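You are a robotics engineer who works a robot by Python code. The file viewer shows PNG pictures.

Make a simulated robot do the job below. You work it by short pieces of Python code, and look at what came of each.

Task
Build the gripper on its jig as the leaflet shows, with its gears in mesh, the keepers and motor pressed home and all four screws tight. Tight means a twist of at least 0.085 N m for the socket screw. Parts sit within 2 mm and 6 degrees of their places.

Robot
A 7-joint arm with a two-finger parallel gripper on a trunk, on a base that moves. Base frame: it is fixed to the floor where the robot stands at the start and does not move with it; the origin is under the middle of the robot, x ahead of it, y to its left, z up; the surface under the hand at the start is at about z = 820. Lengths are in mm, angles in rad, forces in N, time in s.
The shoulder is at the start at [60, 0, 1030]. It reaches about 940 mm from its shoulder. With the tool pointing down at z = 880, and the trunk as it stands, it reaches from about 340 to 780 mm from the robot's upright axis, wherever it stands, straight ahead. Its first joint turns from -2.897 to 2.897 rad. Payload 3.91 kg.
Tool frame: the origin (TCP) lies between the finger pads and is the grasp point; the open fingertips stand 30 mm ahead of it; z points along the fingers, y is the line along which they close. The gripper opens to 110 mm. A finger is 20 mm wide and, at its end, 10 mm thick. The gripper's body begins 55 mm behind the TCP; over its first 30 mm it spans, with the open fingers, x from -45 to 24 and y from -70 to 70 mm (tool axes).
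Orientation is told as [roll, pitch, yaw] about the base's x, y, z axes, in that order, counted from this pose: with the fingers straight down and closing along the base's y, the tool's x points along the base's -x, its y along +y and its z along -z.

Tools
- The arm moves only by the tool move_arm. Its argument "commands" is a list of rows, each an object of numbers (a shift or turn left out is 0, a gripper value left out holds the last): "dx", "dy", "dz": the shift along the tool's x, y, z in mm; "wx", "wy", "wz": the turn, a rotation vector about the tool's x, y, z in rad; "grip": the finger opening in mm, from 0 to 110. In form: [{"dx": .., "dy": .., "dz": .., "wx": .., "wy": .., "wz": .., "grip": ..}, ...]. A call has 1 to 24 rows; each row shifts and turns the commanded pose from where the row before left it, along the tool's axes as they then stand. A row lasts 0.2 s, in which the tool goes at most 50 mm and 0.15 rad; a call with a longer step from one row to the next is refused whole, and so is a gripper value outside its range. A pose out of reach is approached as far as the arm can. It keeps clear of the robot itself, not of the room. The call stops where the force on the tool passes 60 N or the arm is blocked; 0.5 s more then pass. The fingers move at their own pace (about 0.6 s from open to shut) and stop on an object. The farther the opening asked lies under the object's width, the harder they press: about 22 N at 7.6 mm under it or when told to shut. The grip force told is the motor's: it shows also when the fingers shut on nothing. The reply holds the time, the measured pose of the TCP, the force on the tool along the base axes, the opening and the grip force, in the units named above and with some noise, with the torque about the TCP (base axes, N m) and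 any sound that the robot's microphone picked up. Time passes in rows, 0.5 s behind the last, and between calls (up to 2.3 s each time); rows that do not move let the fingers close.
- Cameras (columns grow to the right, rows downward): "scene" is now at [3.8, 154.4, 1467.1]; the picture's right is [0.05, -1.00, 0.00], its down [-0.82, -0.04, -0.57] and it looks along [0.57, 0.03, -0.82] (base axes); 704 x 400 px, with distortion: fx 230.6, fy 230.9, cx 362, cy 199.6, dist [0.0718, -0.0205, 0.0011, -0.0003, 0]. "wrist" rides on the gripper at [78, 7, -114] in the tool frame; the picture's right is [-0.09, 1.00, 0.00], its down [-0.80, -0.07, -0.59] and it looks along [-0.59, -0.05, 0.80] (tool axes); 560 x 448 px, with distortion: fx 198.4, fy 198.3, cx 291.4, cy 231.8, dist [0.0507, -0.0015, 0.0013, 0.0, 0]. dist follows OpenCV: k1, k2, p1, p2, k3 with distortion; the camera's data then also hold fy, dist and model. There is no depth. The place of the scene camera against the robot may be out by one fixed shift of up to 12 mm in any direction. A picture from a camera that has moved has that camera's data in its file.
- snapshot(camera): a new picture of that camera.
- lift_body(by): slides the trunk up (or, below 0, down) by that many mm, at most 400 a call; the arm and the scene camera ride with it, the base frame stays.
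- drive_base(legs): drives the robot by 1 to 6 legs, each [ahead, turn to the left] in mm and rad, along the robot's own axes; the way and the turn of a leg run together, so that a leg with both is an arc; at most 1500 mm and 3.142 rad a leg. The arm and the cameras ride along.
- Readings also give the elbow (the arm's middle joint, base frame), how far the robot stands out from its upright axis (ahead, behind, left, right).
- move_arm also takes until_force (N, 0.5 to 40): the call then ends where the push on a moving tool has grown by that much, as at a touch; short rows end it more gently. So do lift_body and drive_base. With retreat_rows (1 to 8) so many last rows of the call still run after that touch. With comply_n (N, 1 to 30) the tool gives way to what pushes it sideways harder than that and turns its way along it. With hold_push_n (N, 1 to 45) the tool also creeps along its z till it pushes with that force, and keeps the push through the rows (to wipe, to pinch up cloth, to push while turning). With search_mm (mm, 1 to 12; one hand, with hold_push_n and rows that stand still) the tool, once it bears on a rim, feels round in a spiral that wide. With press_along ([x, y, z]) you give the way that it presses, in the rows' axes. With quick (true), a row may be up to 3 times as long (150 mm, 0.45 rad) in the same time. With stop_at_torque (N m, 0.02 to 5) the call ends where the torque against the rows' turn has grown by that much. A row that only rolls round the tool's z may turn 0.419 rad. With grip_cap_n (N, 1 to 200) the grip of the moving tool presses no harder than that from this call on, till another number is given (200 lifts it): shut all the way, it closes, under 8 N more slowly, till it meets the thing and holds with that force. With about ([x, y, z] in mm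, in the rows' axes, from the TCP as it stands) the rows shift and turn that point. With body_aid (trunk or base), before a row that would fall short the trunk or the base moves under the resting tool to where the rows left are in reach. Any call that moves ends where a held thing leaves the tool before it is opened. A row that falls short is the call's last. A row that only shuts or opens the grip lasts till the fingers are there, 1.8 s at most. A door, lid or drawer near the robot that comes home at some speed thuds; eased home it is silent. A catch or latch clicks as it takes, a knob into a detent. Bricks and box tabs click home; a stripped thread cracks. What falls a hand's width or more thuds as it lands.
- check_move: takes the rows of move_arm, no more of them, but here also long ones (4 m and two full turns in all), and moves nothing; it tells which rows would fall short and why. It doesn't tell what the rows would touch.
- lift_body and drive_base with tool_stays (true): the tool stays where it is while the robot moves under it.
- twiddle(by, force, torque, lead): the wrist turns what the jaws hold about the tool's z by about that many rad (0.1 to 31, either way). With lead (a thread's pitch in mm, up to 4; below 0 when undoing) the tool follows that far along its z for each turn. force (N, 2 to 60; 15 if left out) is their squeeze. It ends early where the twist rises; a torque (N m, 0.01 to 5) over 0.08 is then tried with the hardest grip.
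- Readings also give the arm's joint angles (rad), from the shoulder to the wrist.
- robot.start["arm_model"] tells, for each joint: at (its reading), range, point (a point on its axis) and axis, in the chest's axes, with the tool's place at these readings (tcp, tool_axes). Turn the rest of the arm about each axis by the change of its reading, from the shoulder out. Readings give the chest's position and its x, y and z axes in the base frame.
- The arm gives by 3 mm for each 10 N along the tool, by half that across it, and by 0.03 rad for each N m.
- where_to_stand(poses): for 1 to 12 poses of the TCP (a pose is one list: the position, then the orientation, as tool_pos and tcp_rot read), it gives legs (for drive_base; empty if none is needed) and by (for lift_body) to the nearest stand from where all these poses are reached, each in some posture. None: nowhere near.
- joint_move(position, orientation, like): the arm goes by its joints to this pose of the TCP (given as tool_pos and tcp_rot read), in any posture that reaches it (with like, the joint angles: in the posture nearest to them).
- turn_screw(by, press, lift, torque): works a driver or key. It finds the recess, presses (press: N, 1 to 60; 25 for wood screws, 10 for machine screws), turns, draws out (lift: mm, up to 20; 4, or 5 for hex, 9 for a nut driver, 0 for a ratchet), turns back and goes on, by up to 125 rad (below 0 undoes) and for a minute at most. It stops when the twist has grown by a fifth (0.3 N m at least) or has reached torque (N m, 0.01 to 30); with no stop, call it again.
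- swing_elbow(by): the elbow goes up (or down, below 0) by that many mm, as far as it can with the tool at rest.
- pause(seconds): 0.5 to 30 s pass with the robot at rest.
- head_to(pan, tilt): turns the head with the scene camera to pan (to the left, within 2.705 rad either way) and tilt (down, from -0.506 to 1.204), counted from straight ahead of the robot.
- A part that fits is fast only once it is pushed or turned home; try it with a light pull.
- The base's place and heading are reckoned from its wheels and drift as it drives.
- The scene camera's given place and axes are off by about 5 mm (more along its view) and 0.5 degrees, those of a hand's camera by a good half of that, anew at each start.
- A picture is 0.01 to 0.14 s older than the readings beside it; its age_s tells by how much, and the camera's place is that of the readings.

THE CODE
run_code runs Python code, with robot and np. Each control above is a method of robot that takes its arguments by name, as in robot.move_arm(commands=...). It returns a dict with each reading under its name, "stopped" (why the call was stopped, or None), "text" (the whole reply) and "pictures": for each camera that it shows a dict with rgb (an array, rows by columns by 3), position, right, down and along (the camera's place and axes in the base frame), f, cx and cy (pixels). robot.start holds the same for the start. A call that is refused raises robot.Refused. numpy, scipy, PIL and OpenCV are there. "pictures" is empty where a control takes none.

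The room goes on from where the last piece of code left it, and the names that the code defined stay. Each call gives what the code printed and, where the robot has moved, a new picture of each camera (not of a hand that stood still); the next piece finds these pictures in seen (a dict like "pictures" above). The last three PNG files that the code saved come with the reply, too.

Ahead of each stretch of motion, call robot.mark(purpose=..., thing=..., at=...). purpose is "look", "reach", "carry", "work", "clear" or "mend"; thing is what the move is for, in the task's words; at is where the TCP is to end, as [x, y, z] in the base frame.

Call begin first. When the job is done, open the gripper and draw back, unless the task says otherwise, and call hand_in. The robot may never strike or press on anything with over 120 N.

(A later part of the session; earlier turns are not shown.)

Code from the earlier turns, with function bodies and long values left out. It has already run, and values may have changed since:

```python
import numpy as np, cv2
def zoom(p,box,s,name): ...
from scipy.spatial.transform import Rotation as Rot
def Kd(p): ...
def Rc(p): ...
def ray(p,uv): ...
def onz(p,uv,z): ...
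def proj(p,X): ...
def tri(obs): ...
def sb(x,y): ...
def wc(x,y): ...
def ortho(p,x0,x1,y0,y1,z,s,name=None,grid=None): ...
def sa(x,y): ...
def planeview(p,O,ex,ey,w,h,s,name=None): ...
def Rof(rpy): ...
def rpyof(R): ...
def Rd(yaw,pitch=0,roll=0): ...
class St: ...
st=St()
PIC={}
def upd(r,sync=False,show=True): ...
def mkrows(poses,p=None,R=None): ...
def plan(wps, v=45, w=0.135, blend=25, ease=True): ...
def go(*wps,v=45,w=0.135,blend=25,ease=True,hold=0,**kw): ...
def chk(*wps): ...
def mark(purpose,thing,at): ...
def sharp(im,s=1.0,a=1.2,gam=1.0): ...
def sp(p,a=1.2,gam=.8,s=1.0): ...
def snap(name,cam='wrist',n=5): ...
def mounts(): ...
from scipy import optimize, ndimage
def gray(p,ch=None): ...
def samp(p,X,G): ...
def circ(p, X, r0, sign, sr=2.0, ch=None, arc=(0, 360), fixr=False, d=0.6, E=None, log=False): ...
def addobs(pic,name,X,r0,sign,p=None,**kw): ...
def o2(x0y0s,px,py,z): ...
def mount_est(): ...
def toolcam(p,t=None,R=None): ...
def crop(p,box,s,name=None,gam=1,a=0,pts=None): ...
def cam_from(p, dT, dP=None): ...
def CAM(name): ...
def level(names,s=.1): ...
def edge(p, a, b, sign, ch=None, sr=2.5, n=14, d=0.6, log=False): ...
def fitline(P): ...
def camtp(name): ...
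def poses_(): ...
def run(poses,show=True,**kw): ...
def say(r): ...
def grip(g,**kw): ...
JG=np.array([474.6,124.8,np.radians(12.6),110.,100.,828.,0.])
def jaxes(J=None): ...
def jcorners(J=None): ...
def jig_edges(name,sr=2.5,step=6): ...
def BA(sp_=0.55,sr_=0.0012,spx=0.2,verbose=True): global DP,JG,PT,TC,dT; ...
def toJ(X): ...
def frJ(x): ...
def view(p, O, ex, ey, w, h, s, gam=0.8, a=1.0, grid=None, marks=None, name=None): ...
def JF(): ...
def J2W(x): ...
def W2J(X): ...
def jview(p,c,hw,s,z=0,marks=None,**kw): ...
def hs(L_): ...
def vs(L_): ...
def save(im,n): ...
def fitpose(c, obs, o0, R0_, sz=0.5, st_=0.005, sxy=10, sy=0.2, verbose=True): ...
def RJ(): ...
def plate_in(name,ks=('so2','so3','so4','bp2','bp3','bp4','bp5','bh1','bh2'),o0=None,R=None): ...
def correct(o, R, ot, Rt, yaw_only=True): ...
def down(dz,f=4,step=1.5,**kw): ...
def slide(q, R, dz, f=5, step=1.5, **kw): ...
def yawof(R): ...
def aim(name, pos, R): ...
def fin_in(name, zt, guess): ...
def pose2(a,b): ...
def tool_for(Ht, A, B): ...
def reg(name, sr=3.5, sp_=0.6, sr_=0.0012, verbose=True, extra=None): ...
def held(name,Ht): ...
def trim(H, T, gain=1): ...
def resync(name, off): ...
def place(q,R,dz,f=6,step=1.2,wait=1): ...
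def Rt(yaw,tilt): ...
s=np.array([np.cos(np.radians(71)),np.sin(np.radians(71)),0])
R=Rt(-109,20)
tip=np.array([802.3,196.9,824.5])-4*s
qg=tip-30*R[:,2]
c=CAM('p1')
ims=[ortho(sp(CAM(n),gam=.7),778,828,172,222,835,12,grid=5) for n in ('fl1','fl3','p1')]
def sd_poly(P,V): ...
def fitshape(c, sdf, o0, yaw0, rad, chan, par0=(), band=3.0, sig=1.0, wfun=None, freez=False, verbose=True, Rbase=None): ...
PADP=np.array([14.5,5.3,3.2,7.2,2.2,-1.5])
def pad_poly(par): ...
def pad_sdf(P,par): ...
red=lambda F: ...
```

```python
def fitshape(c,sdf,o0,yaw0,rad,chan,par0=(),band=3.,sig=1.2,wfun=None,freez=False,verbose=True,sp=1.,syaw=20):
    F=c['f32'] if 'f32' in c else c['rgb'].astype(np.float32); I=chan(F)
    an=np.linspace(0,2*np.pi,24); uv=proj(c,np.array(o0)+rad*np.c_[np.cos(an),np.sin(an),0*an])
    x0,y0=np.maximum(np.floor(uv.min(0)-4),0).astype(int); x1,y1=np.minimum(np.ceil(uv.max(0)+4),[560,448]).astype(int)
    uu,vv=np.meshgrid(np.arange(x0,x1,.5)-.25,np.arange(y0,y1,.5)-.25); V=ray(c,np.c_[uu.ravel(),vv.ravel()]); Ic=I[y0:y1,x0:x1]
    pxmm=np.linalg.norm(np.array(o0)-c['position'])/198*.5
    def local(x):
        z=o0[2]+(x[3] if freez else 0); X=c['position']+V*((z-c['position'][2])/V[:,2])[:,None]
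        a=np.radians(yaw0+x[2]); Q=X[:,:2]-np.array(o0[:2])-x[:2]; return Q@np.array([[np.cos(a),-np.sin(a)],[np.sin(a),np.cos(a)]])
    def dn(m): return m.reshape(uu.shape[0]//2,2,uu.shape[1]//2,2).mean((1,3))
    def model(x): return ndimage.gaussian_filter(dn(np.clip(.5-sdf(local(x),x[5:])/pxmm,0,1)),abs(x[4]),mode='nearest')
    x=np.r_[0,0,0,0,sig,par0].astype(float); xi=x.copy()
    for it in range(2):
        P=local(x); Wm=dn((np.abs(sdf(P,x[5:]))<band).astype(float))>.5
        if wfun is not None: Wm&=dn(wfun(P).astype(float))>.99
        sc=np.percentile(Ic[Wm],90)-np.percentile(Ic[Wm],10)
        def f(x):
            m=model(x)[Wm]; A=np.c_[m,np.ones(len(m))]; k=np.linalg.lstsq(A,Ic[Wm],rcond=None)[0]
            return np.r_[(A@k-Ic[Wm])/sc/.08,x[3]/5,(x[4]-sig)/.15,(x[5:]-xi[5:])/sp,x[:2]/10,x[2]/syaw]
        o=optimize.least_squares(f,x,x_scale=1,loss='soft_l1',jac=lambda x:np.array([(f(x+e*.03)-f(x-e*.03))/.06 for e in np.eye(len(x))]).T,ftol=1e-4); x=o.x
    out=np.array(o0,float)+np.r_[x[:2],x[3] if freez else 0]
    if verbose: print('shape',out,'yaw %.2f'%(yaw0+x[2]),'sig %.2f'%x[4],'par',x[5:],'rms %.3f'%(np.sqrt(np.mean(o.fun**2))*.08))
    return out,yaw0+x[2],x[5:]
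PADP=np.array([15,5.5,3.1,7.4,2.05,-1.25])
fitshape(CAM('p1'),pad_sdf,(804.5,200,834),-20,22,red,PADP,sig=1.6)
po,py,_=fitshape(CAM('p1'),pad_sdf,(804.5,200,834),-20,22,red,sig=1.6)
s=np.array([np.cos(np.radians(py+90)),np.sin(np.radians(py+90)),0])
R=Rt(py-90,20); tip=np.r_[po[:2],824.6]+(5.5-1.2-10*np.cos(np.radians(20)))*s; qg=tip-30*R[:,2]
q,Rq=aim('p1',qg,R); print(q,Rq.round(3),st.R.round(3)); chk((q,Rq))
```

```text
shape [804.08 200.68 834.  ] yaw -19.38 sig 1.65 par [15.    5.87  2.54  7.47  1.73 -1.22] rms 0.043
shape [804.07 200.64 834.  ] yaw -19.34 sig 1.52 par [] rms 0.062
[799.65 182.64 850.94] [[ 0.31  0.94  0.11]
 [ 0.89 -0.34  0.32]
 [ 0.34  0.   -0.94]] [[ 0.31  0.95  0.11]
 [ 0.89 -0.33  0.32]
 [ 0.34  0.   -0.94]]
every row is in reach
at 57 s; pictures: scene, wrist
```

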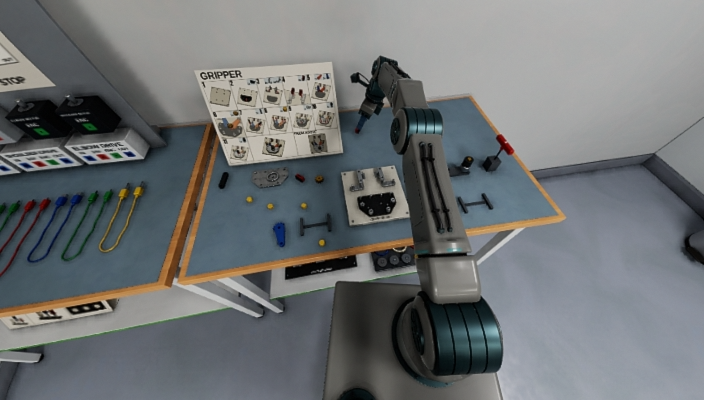

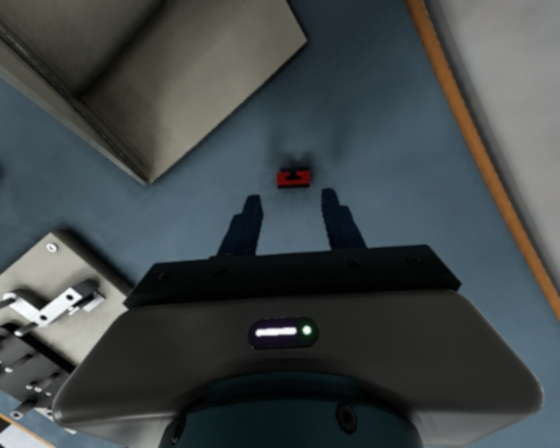

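```python
q[2]+=.8
go((q,Rq,42),v=20)
snap('p2'); c=CAM('p2'); o2_,y2,_=fitshape(c,pad_sdf,po,py,22,red,sig=1.6)
print('in tool',c['tR'].T@(o2_-c['tp']),'planned',R.T@(po-qg),'tp-cmd',c['tp']-st.p,yawof(c['tR']))
crop(PIC['p2'],(230,160,360,260),9,'a.png',gam=.7,a=1);
```

```text
t 58.3 pos [798.6, 185.0, 852.4] rot [  -0.34   20.   -109.38] F [-0.5, 0.3, 0.0] T [-0.01, 0.02, 0.02] open 41.5 gf 0.0 | stop: None
shape [804.22 200.11 834.  ] yaw -20.09 sig 1.55 par [] rms 0.100
in tool [ 7.72  0.16 21.27] planned [ 8.    0.   22.91] tp-cmd [-0.33  3.8  -0.39] -109.40305927889712
at 58 s; pictures: scene, wrist, a.png
```

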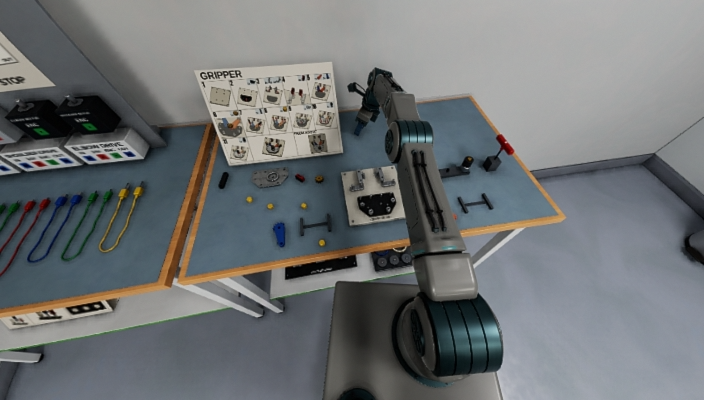

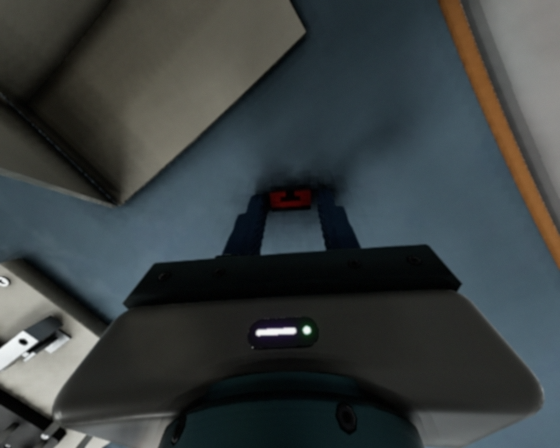

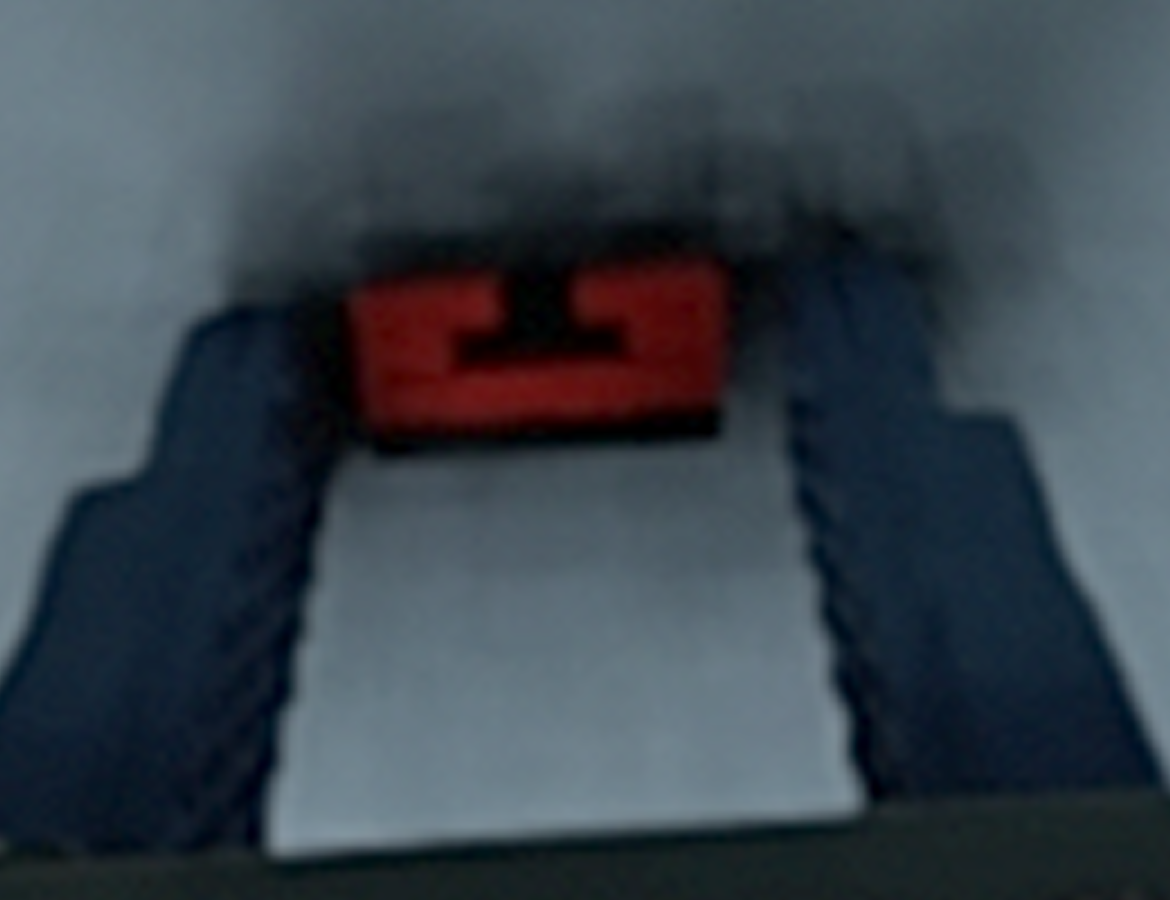

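```python
grip(10)
snap('p3'); c=CAM('p3'); o3,y3,_=fitshape(c,pad_sdf,o2_,y2,22,red,sig=1.6)
def Rz(a): return Rot.from_euler('z',a,degrees=True).as_matrix()
def inhand(c,o,yaw): return c['tR'].T@(o-c['tp']),c['tR'].T@Rz(yaw)
IH=inhand(c,o3,y3); print(IH[0])
def tool_at(IH,o,yaw): R=Rz(yaw)@IH[1].T; return np.array(o)-R@IH[0],R
YJ=np.degrees(JG[2])   # jig's Y axis; its X axis is at YJ-90
# left pad: slot faces -X, so its length axis points along +Y
PLT=np.array([-24.9,77.7,18.3])
q,R=tool_at(IH,J2W(PLT+[0,0,20]),YJ); print(q,np.degrees(rpyof(R)))
q=q-np.array([-1,2,0])
mark('carry','pad',q-[0,0,20])
go((st.p+[-8,-12,45],None),((660,120,915),Rt(-88,20)),(q+[0,0,20],R),(q,R),blend=25)
snap('p4'); c=reg('p4'); print(st.r['joint angles'])
o4=c['tp']+c['tR']@IH[0]; o4,y4,_=fitshape(c,pad_sdf,o4,YJ,22,red,sig=1.6); print(W2J(o4),y4-YJ,inhand(c,o4,y4)[0])
a=jview(c,(-28,77),(25,25),16,z=18.3,gam=.7,grid=5); b=jview(c,(-28,77),(25,25),16,z=W2J(o4)[2],gam=.7,grid=5); save(hs([a,b]),'a.png')
```

```text
t 58.8 pos [798.8, 184.9, 852.4] rot [  -0.11   19.88 -109.38] F [-0.1, 0.1, 1.0] T [-0.02, -0.02, -0.03] open 29.2 gf 22.2 | stop: None
    ['mean force: [0.1, 0.03, 0.34]']
shape [804.53 200.42 834.  ] yaw -19.88 sig 1.53 par [] rms 0.161
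[ 8.24  0.05 21.35]
[548.02 151.83 884.25] [ -0.14  19.95 -76.82]
t 61.2 pos [549.5, 153.0, 884.3] rot [ -0.17  19.82 -76.49] F [-0.3, -0.1, 0.0] T [0.02, -0.01, 0.0] open 29.5 gf 21.7 | stop: None
reg p4 [ 0  8 36 19] med 0.08 dp [ 0.2 -2.   0.4] [ 0.02  0.06 -0.13] sd [0.16 0.15 0.28] tp-cmd [-0.19  2.54 -0.19]
[0.134, 0.667, 0.401, 1.798, 0.15, 0.742, 1.412]
shape [545.19 167.08 866.77] yaw 12.76 sig 1.37 par [] rms 0.155
[-25.37  78.42  38.07] 0.07497260191563271 [ 8.4  -0.08 21.41]
at 61 s; pictures: scene, wrist, a.png
```

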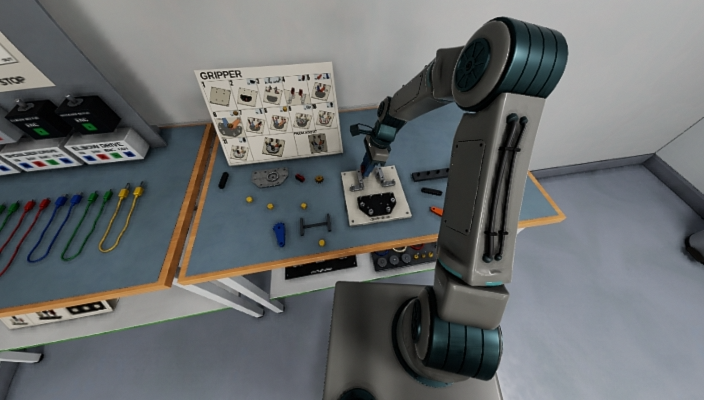

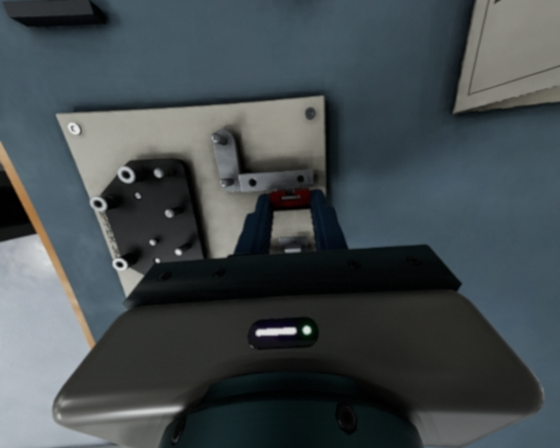

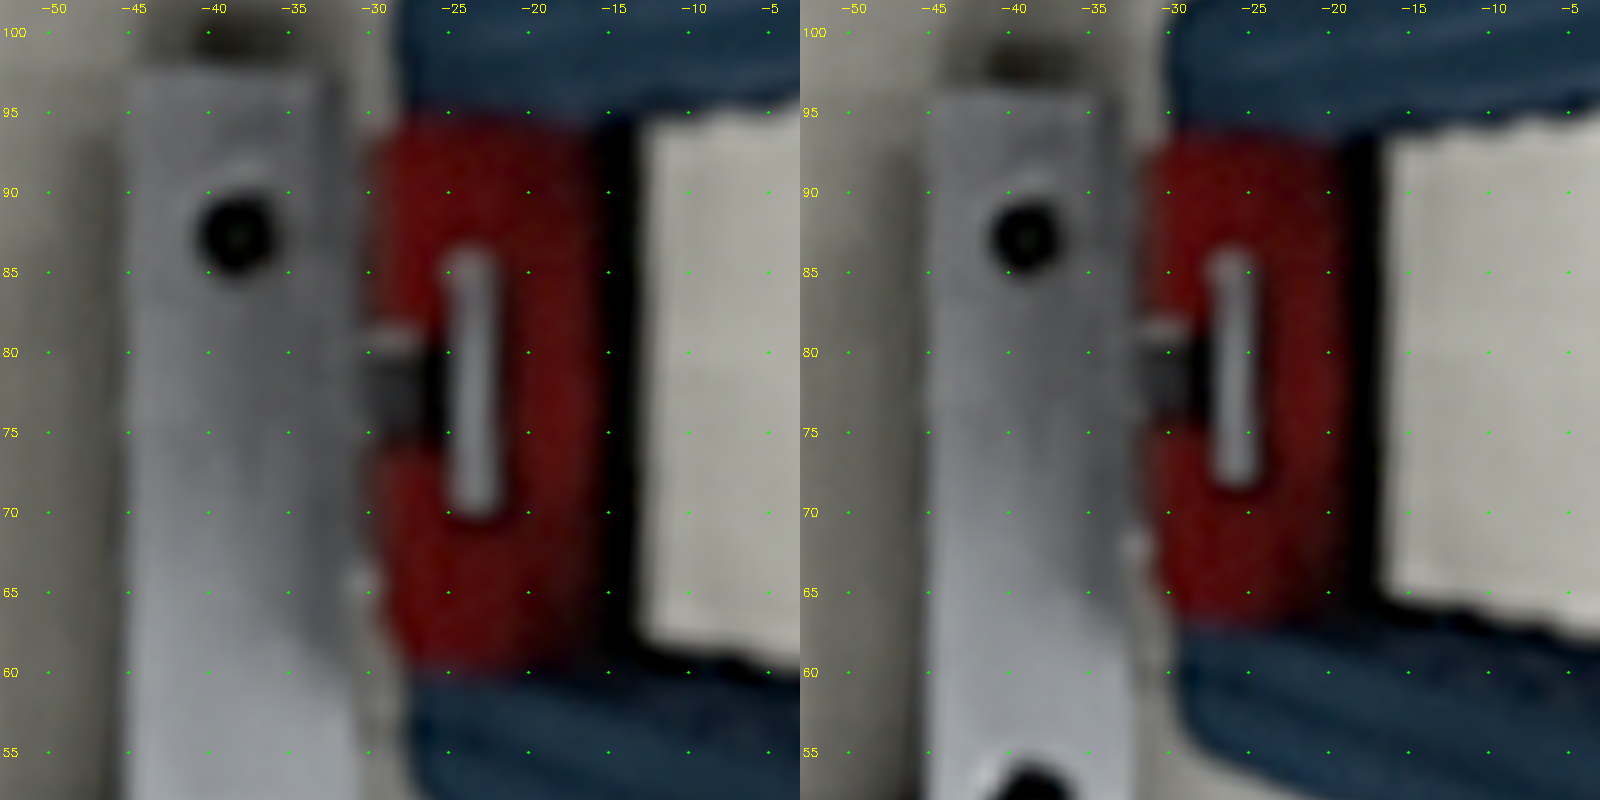

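```python
def beam(c,side):
    H=np.array([circ(c,J2W([side*38.05,y,18.3]),2.85,1,sr=1)[0] for y in (47.7,87.7)]); return H
def padtarget(c,side):
    H=beam(c,side); o,Rb=pose2(*H); m=H.mean(0); yaw=np.degrees(np.arctan2(Rb[1,1],Rb[0,1])); print('   beam',W2J(H).ravel(),yaw-YJ)
    yaw=(yaw+YJ)/2
    return m+Rz(yaw-90)@np.array([-side*13.15,10,0]),yaw+(0 if side<0 else 180)
def trim1(o,yaw,ot,yt,gain=1):
    dy=(yt-yaw+180)%360-180; d=np.array(ot)-o; print('   off (jig axes)',-RJ().T@d,'yaw %.2f'%-dy); d[:2]*=gain
    D=Rz(dy*gain); return o+d+D@(st.p-o),D@st.R
IH=((IH[0]+inhand(c,o4,y4)[0])/2,IH[1])
def heldp(c,IH): M=c['tR']@IH[1]; return c['tp']+c['tR']@IH[0],np.degrees(np.arctan2(M[1,0],M[0,0]))
T,yt=padtarget(c,-1); q,R=trim1(*heldp(c,IH),T+[0,0,17],yt)
go((q,R),v=10)
snap('p5'); c=reg('p5'); T,yt=padtarget(c,-1); q,R=trim1(*heldp(c,IH),T+[0,0,17],yt)
o4,y4=heldp(c,IH)
a=jview(c,(-28,77),(25,25),16,z=18.3,gam=.7,grid=5); b=jview(c,(-28,77),(25,25),16,z=W2J(o4)[2],gam=.7,grid=5); save(hs([a,b]),'a.png')
```

```text
beam [-37.7   47.03  18.3  -38.21  87.32  18.3 ] 0.7161071152743226
   off (jig axes) [-0.42  1.23  2.77] yaw -0.15
t 61.8 pos [548.8, 149.8, 882.2] rot [ -0.17  19.82 -76.49] F [0.0, 0.2, 0.3] T [0.06, 0.03, 0.05] open 29.5 gf 21.4 | stop: None
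reg p5 [ 0  9 36 19] med 0.06 dp [ 0.12 -2.09 -0.81] [ 0.01  0.01 -0.04] sd [0.13 0.12 0.21] tp-cmd [-0.6   1.73  0.22]
   beam [-37.68  47.09  18.3  -38.11  87.37  18.3 ] 0.6084164208204488
   off (jig axes) [ 0.6  -0.57  0.43] yaw -0.10
at 62 s; pictures: scene, wrist, a.png
```

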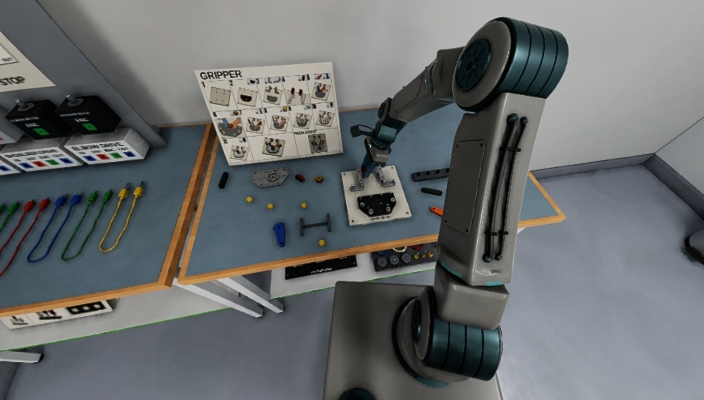

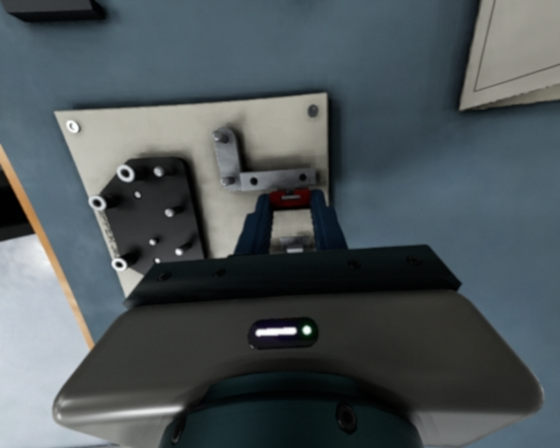

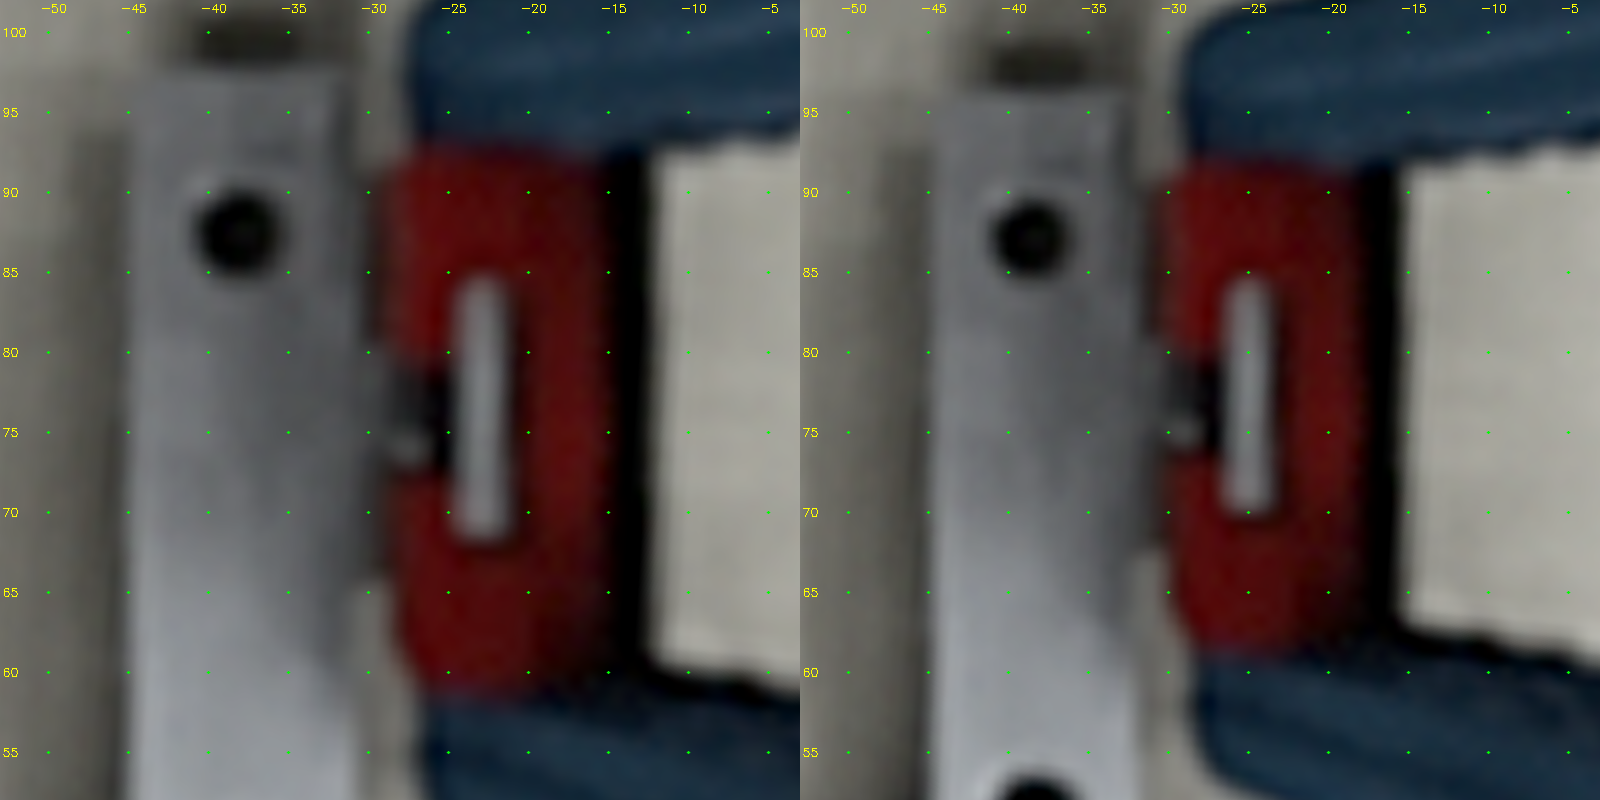

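```python
q,R=trim1(*heldp(c,IH),T+[0,0,17],yt,gain=.85)
r=place(q,R,20,f=4,step=1.2,wait=0)
snap('p6'); c=reg('p6'); T,yt=padtarget(c,-1); trim1(*heldp(c,IH),T,yt)
o4,y4=heldp(c,IH); o5,y5,_=fitshape(c,pad_sdf,o4,y4,22,red,sig=1.6); print(inhand(c,o5,y5)[0],IH[0])
a=jview(c,(-28,77),(25,25),16,z=18.3,gam=.7,grid=5,name='a.png')
```

```text
off (jig axes) [ 0.6  -0.57  0.43] yaw -0.10
t 63.1 pos [549.0, 149.6, 882.2] rot [ -0.17  19.82 -76.49] F [-0.1, -0.2, 0.7] T [-0.01, -0.05, 0.03] open 29.5 gf 22.1 | stop: stopped in row 4: the force on the tool changed by as much as was asked; the commanded pose now lies on the row's line, as far along as the tool got
reg p6 [ 0  9 36 19] med 0.06 dp [ 0.19 -2.1  -0.75] [ 0.01  0.01 -0.05] sd [0.13 0.13 0.21] tp-cmd [-0.53  1.24  0.41]
   beam [-37.7   47.09  18.3  -38.15  87.21  18.3 ] 0.642260299697984
   off (jig axes) [ 0.87 -0.27 17.39] yaw -0.17
shape [543.96 165.48 864.39] yaw 12.82 sig 1.37 par [] rms 0.155
[ 8.44 -0.1  21.42] [ 8.32 -0.02 21.38]
at 63 s; pictures: scene, wrist, a.png
```

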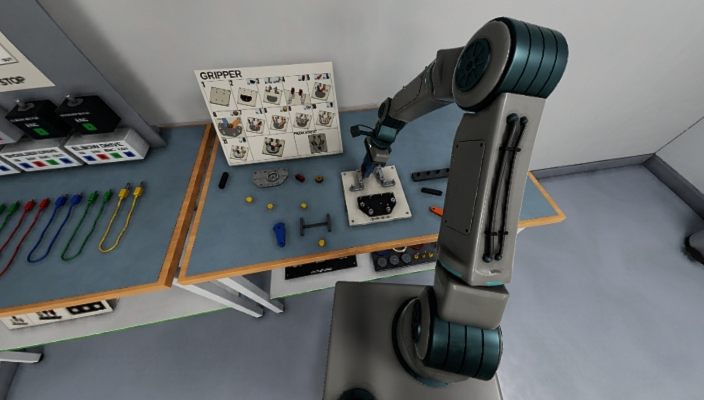

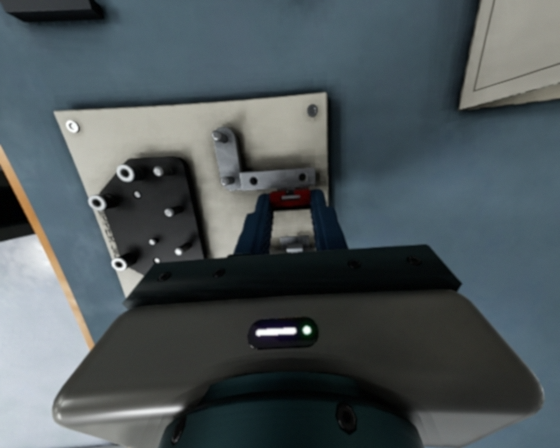

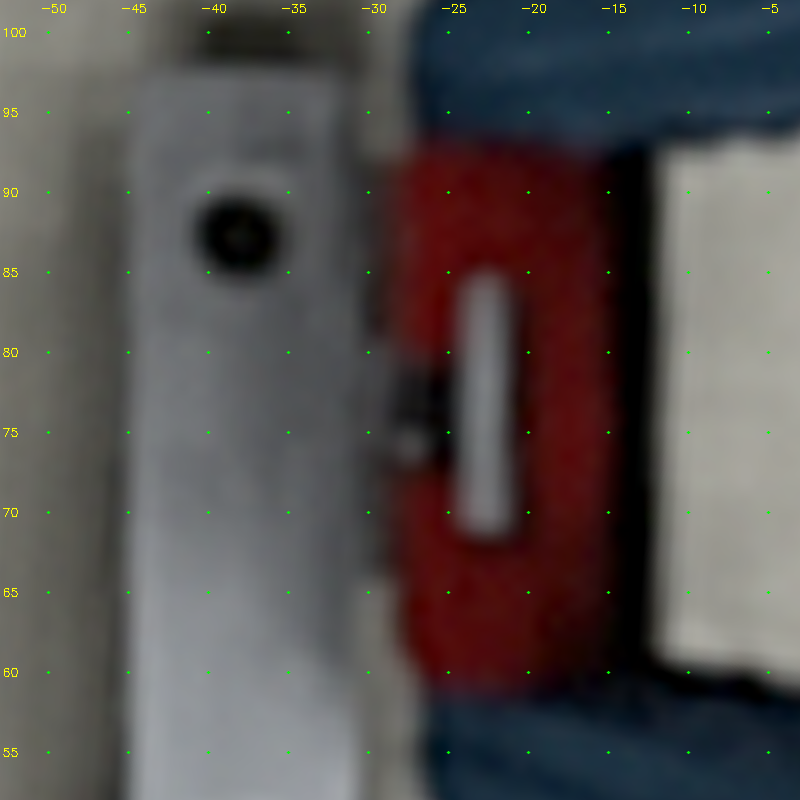

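```python
q,R=trim1(*heldp(c,IH),T+[0,0,17.6],yt,gain=1.1); R=st.R
r=place(q,R,21,f=4,step=1.2,wait=1)
snap('p7'); c=reg('p7'); T,yt=padtarget(c,-1); trim1(*heldp(c,IH),T,yt)
o4,y4=heldp(c,IH); o5,y5,_=fitshape(c,pad_sdf,o4,y4,22,red,sig=1.6); print(inhand(c,o5,y5)[0],IH[0])
a=jview(c,(-28,77),(25,25),16,z=18.3,gam=.7,grid=5,name='a.png')
```

```text
off (jig axes) [ 0.87 -0.27 -0.21] yaw -0.17
t 67.3 pos [546.7, 152.2, 865.2] rot [ -0.17  19.82 -76.49] F [1.1, 0.8, 1.0] T [0.0, 0.01, -0.01] open 29.5 gf 22.0 | stop: stopped in row 18: the force on the tool changed by as much as was asked; the commanded pose now lies on the row's line, as far along as the tool got
reg p7 [ 0  8 36 18] med 0.06 dp [ 0.3  -0.64  0.36] [ 0.04  0.06 -0.06] sd [0.14 0.14 0.26] tp-cmd [-0.39  1.98  0.26]
   beam [-38.16  47.08  18.3  -38.59  87.22  18.3 ] 0.6206304151122524
   off (jig axes) [-0.31  0.36  1.16] yaw -0.12
shape [544.2  166.7  848.16] yaw 13.02 sig 1.46 par [] rms 0.126
[ 7.98 -0.23 21.26] [ 8.32 -0.02 21.38]
at 67 s; pictures: scene, wrist, a.png
```

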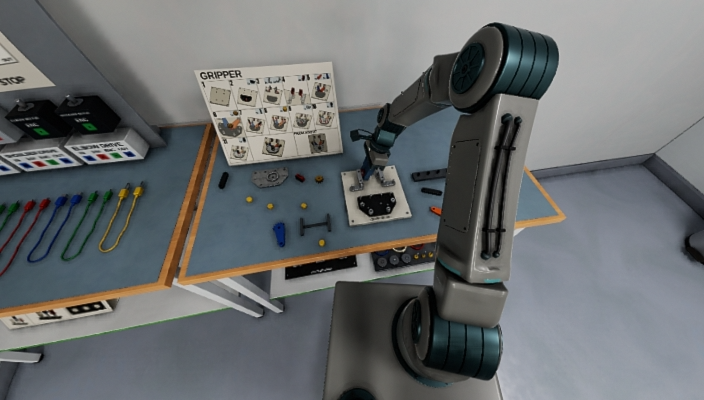

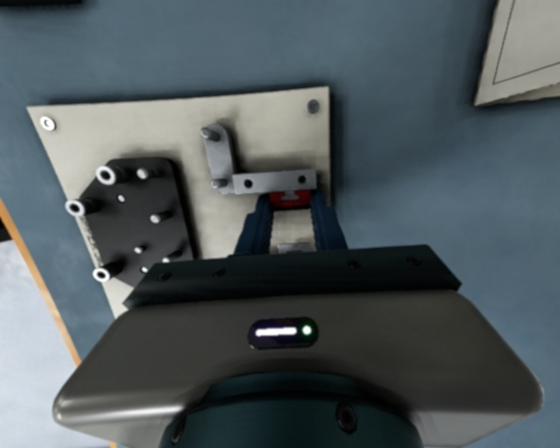

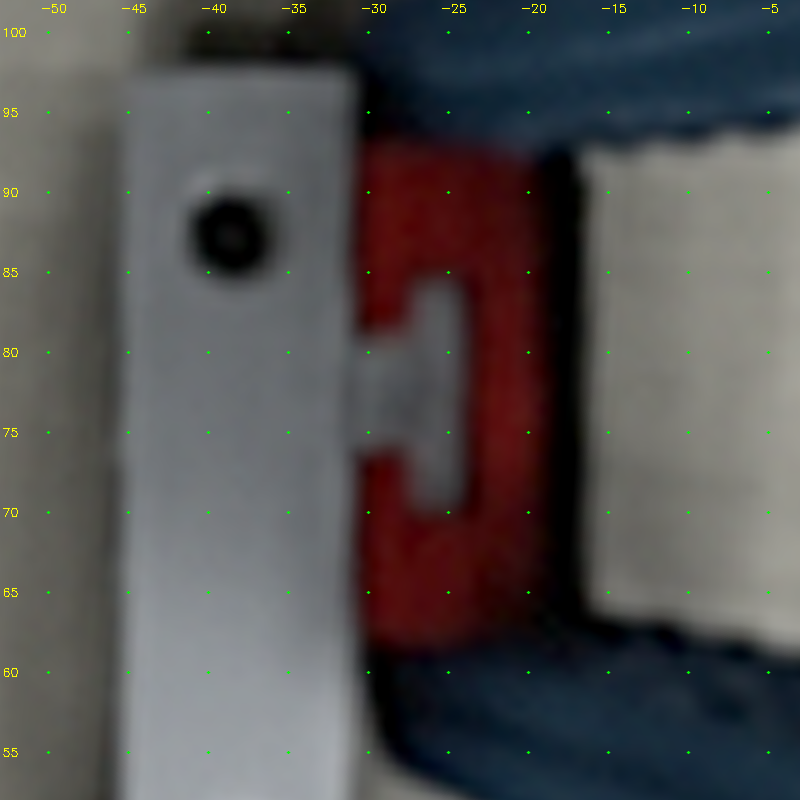

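```python
c=CAM('fl4'); po1,py1,_=fitshape(c,pad_sdf,(524,391,833.5),-134,24,red,sig=1.6)
po1,py1,_=fitshape(c,pad_sdf,po1,py1,24,red,sig=1.6)
save(hs([ortho(sp(CAM(n),gam=.7),495,555,360,420,833.5,10,grid=10) for n in ('fl4','jig1')]),'a.png')
s=np.array([np.cos(np.radians(py1+90)),np.sin(np.radians(py1+90)),0])
R=Rt(py1-90,20); tip=np.r_[po1[:2],824.6]+(5.5-1.2-10*np.cos(np.radians(20)))*s; qg=tip-30*R[:,2]; print(qg,py1)
chk((st.p+[0,0,45],),((520,230,925),Rt(-10,15)),((510,320,925),Rt(70,15)),(qg-38*R[:,2],R))
```

```text
shape [513.55 393.41 833.5 ] yaw -118.61 sig 4.38 par [] rms 0.330
shape [506.92 394.41 833.5 ] yaw -128.36 sig 4.55 par [] rms 0.229
[494.88 403.94 852.79] -128.36154355080836
every row is in reach
at 67 s; pictures: scene, wrist, a.png
```

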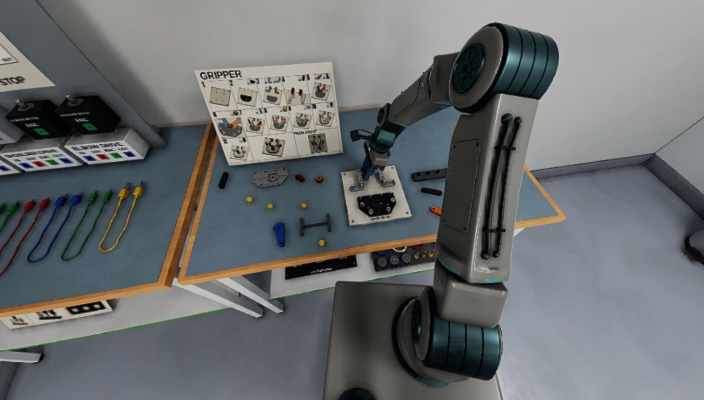

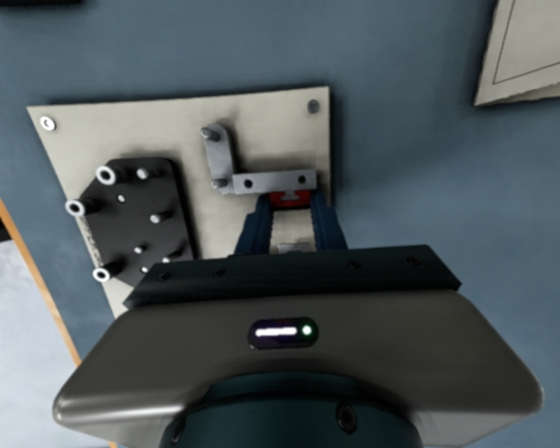

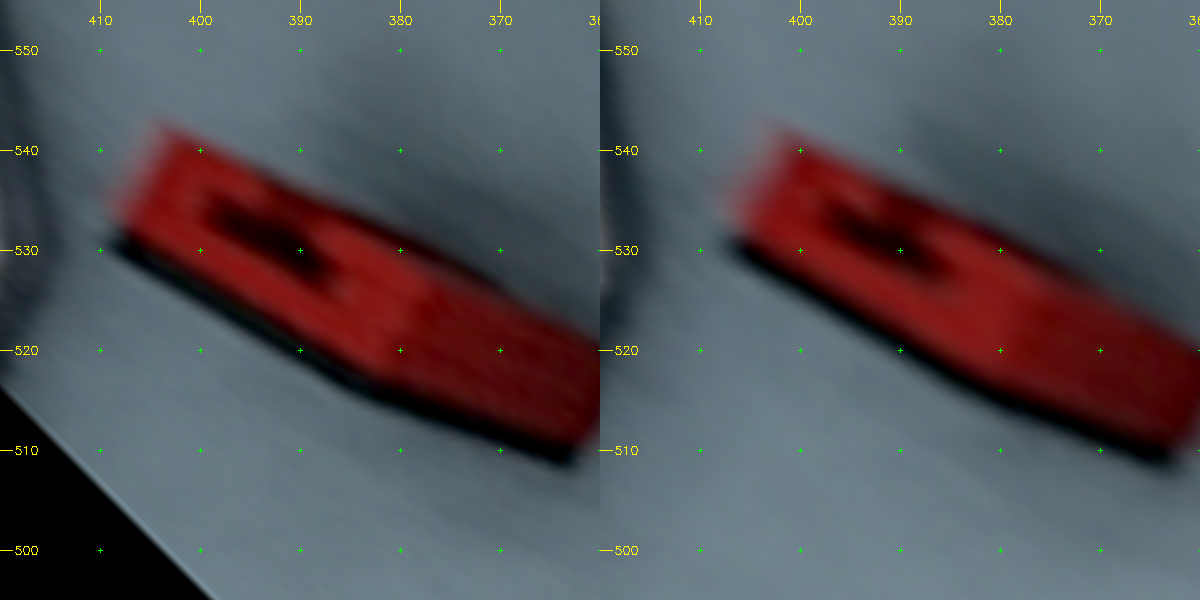

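```python
po1=np.array([530.3,392.5,833.5]); py1=-119.
s=np.array([np.cos(np.radians(py1+90)),np.sin(np.radians(py1+90)),0])
R=Rt(py1-90,20); tip=np.r_[po1[:2],824.6]+(5.5-1.2-10*np.cos(np.radians(20)))*s; qg=tip-30*R[:,2]
mark('clear','pad',st.p+[0,0,40])
grip(42)
snap('p8'); reg('p8')
mark('reach','pad',qg)
go((st.p+[1.5,-7,42],None),((520,230,925),Rt(-10,15),48),((515,330,925),Rt(80,15)),(qg-38*R[:,2],R),blend=35,w=.148)
snap('q1'); c=CAM('q1'); print(st.r['joint angles'],c['tp']-st.p)
po1,py1,_=fitshape(c,pad_sdf,po1,py1,22,red,sig=1.6)
ortho(sp(c,gam=.7),500,560,360,420,833.5,12,'a.png',grid=10);
```

```text
t 67.8 pos [546.7, 152.3, 865.0] rot [ -0.17  19.82 -76.49] F [0.2, 0.2, 0.5] T [0.0, -0.01, 0.0] open 41.5 gf 0.1 | stop: None
    ['mean force: [0.32, 0.06, -0.16]']
reg p8 [ 0  6 36 18] med 0.05 dp [ 0.36 -0.63  0.33] [ 0.04  0.06 -0.06] sd [0.14 0.14 0.27] tp-cmd [-0.36  2.07  0.14]
t 71.3 pos [516.1, 280.3, 924.6] rot [ 0.23 15.24 34.72] F [0.0, 0.0, 0.3] T [0.01, 0.04, 0.05] open 47.7 gf 0.0 | stop: None
t 74.7 pos [504.3, 408.1, 889.7] rot [  0.06  20.17 151.15] F [-0.1, -0.1, 0.2] T [-0.02, 0.02, 0.01] open 47.7 gf 0.1 | stop: None
[-0.333, 0.963, 0.869, 1.497, -1.157, 1.203, -1.096] [-1.01  2.58  1.26]
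shape [530.46 390.33 833.5 ] yaw -120.62 sig 1.73 par [] rms 0.050
at 75 s; pictures: scene, wrist, a.png
```

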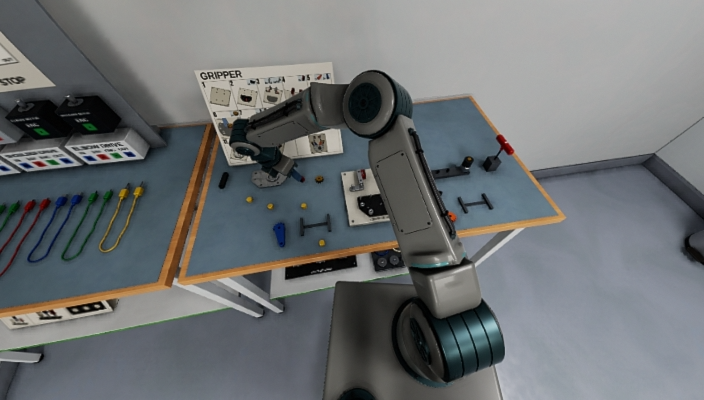

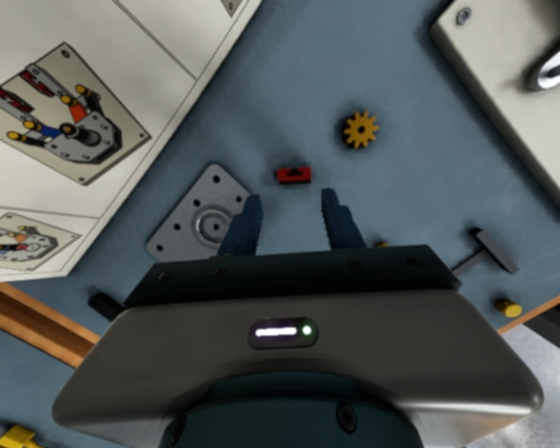

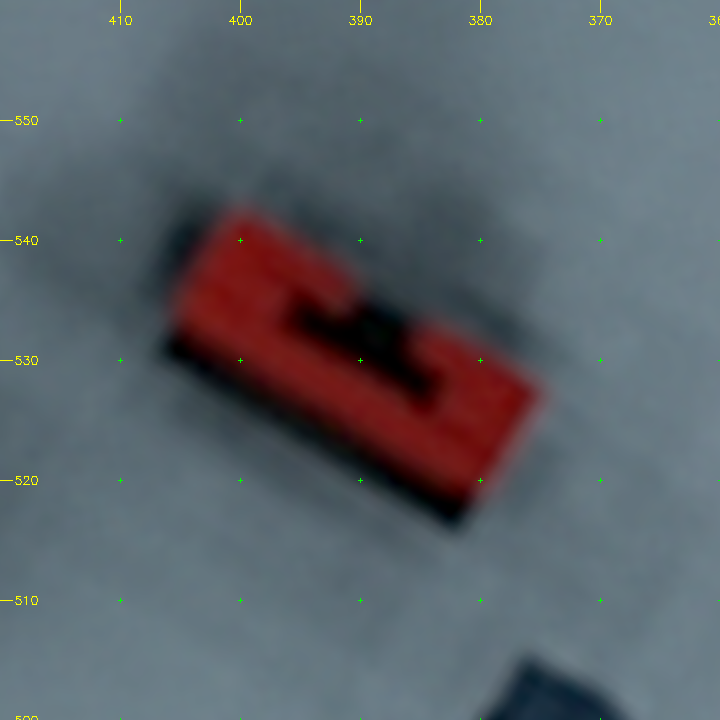

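```python
s=np.array([np.cos(np.radians(py1+90)),np.sin(np.radians(py1+90)),0])
R=Rt(py1-90,20); tip=np.r_[po1[:2],825.2]+(5.5-1.5-10*np.cos(np.radians(20)))*s; qg=tip-30*R[:,2]
q,Rq=aim('q1',qg,R)
run(plan([(q,Rq,42)],v=20)+[(q,Rq,None),(q,Rq,10)])
snap('q2'); c=CAM('q2'); o3,y3,_=fitshape(c,pad_sdf,po1,py1,22,red,sig=1.6); IH=inhand(c,o3,y3); print(IH[0],c['tp']-st.p)
q,R=tool_at(IH,J2W([24.7,77.1,18.3+20.5]),YJ+180); q=q-np.array([-.8,1.8,0.3]); print(q,np.degrees(rpyof(R)))
mark('carry','pad',q-[0,0,20])
go((st.p+[0,0,55],None),(q+[0,0,28],R),(q,R),blend=25)
snap('q3'); c=reg('q3'); print(st.r['joint angles'])
o4,y4=heldp(c,IH); o4,y4,_=fitshape(c,pad_sdf,o4,y4,22,red,sig=1.6); print(W2J(o4),y4-YJ,inhand(c,o4,y4)[0])
IH=((IH[0]+inhand(c,o4,y4)[0])/2,IH[1])
T,yt=padtarget(c,1); q,R=trim1(*heldp(c,IH),T+[0,0,18.5],yt)
a=jview(c,(28,77),(25,25),16,z=18.3,gam=.7,grid=5); b=jview(c,(28,77),(25,25),16,z=W2J(o4)[2],gam=.7,grid=5); save(hs([a,b]),'a.png')
```

```text
t 76.2 pos [516.5, 398.8, 852.2] rot [  0.17  20.17 149.26] F [0.2, 1.0, -0.5] T [0.02, -0.01, 0.02] open 29.4 gf 21.7 | stop: None
    ['mean force: [-0.29, -0.26, -0.21]']
shape [530.97 389.31 833.5 ] yaw -119.36 sig 1.80 par [] rms 0.129
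[ 8.41  0.   22.71] [-0.46  1.68 -0.19]
[552.71 131.54 885.64] [  0.15  20.08 101.22]
t 78.8 pos [554.4, 133.7, 887.5] rot [ -0.06  20.   101.36] F [-0.1, 0.0, -0.1] T [0.01, 0.01, -0.02] open 29.8 gf 22.0 | stop: None
reg q3 [36 11  0 22] med 0.04 dp [-2.32 -0.54 -0.61] [-0.01 -0.01 -0.01] sd [0.16 0.1  0.19] tp-cmd [1.23 1.61 1.57]
[0.124, 0.771, 0.731, 1.765, -0.949, 1.117, -0.698]
shape [557.06 117.58 868.75] yaw -168.25 sig 1.66 par [] rms 0.136
[25.53 79.12 40.05] -180.9432375584301 [ 8.62  0.03 22.79]
   beam [37.98 46.65 18.3  37.95 86.76 18.3 ] 0.04011176099187885
   off (jig axes) [0.6  2.44 3.25] yaw 0.16
at 79 s; pictures: scene, wrist, a.png
```

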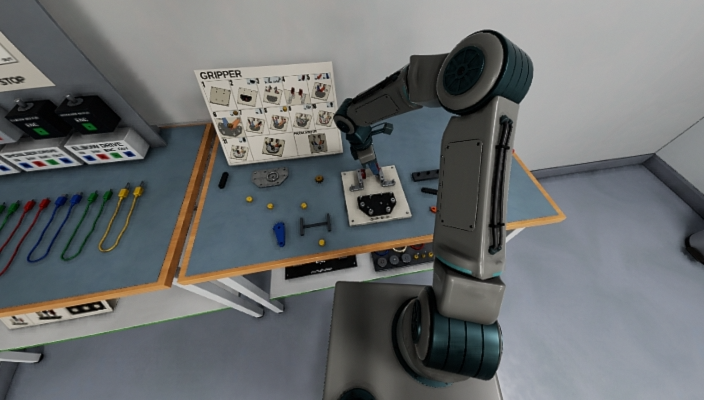

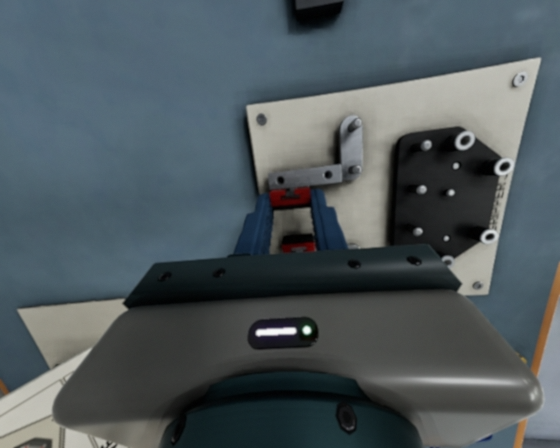

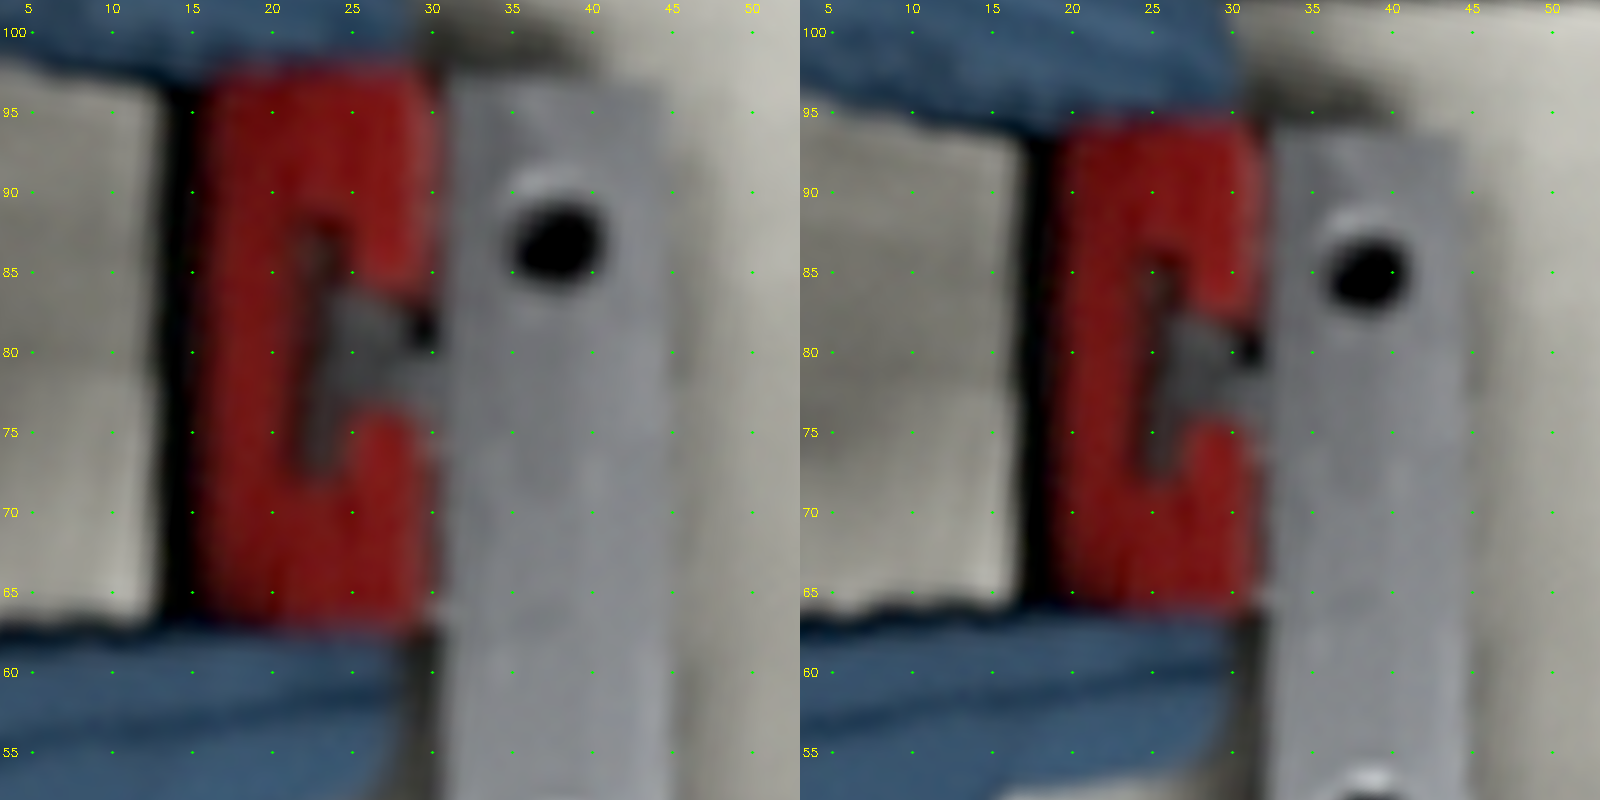

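```python
c2=CAM('q2'); IH=(IH[0],c2['tR'].T@Rz(yawof(c2['tR'])+90+.1))
T,yt=padtarget(c,1); q,R=trim1(*heldp(c,IH),T+[0,0,19],yt,gain=.9)
go((q,R),v=10)
snap('q4'); c=reg('q4'); T,yt=padtarget(c,1); q,R=trim1(*heldp(c,IH),T+[0,0,19],yt)
o4,y4=heldp(c,IH)
a=jview(c,(28,77),(25,25),16,z=18.3,gam=.7,grid=5); b=jview(c,(28,77),(25,25),16,z=W2J(o4)[2],gam=.7,grid=5); save(hs([a,b]),'a.png')
```

```text
beam [37.98 46.65 18.3  37.95 86.76 18.3 ] 0.04011176099187885
   off (jig axes) [0.6  2.44 2.75] yaw -1.21
t 79.3 pos [549.7, 132.0, 883.2] rot [  0.06  20.11 102.44] F [-0.5, -1.0, 0.0] T [-0.02, -0.02, -0.02] open 29.8 gf 22.5 | stop: None
reg q4 [36 11  0 21] med 0.05 dp [-0.79  0.12 -0.25] [0.02 0.01 0.04] sd [0.15 0.1  0.18] tp-cmd [-0.    1.55  0.84]
   beam [37.9  46.55 18.3  37.83 86.75 18.3 ] 0.10956682835014142
   off (jig axes) [-0.   -0.9  -0.72] yaw -0.19
at 79 s; pictures: scene, wrist, a.png
```

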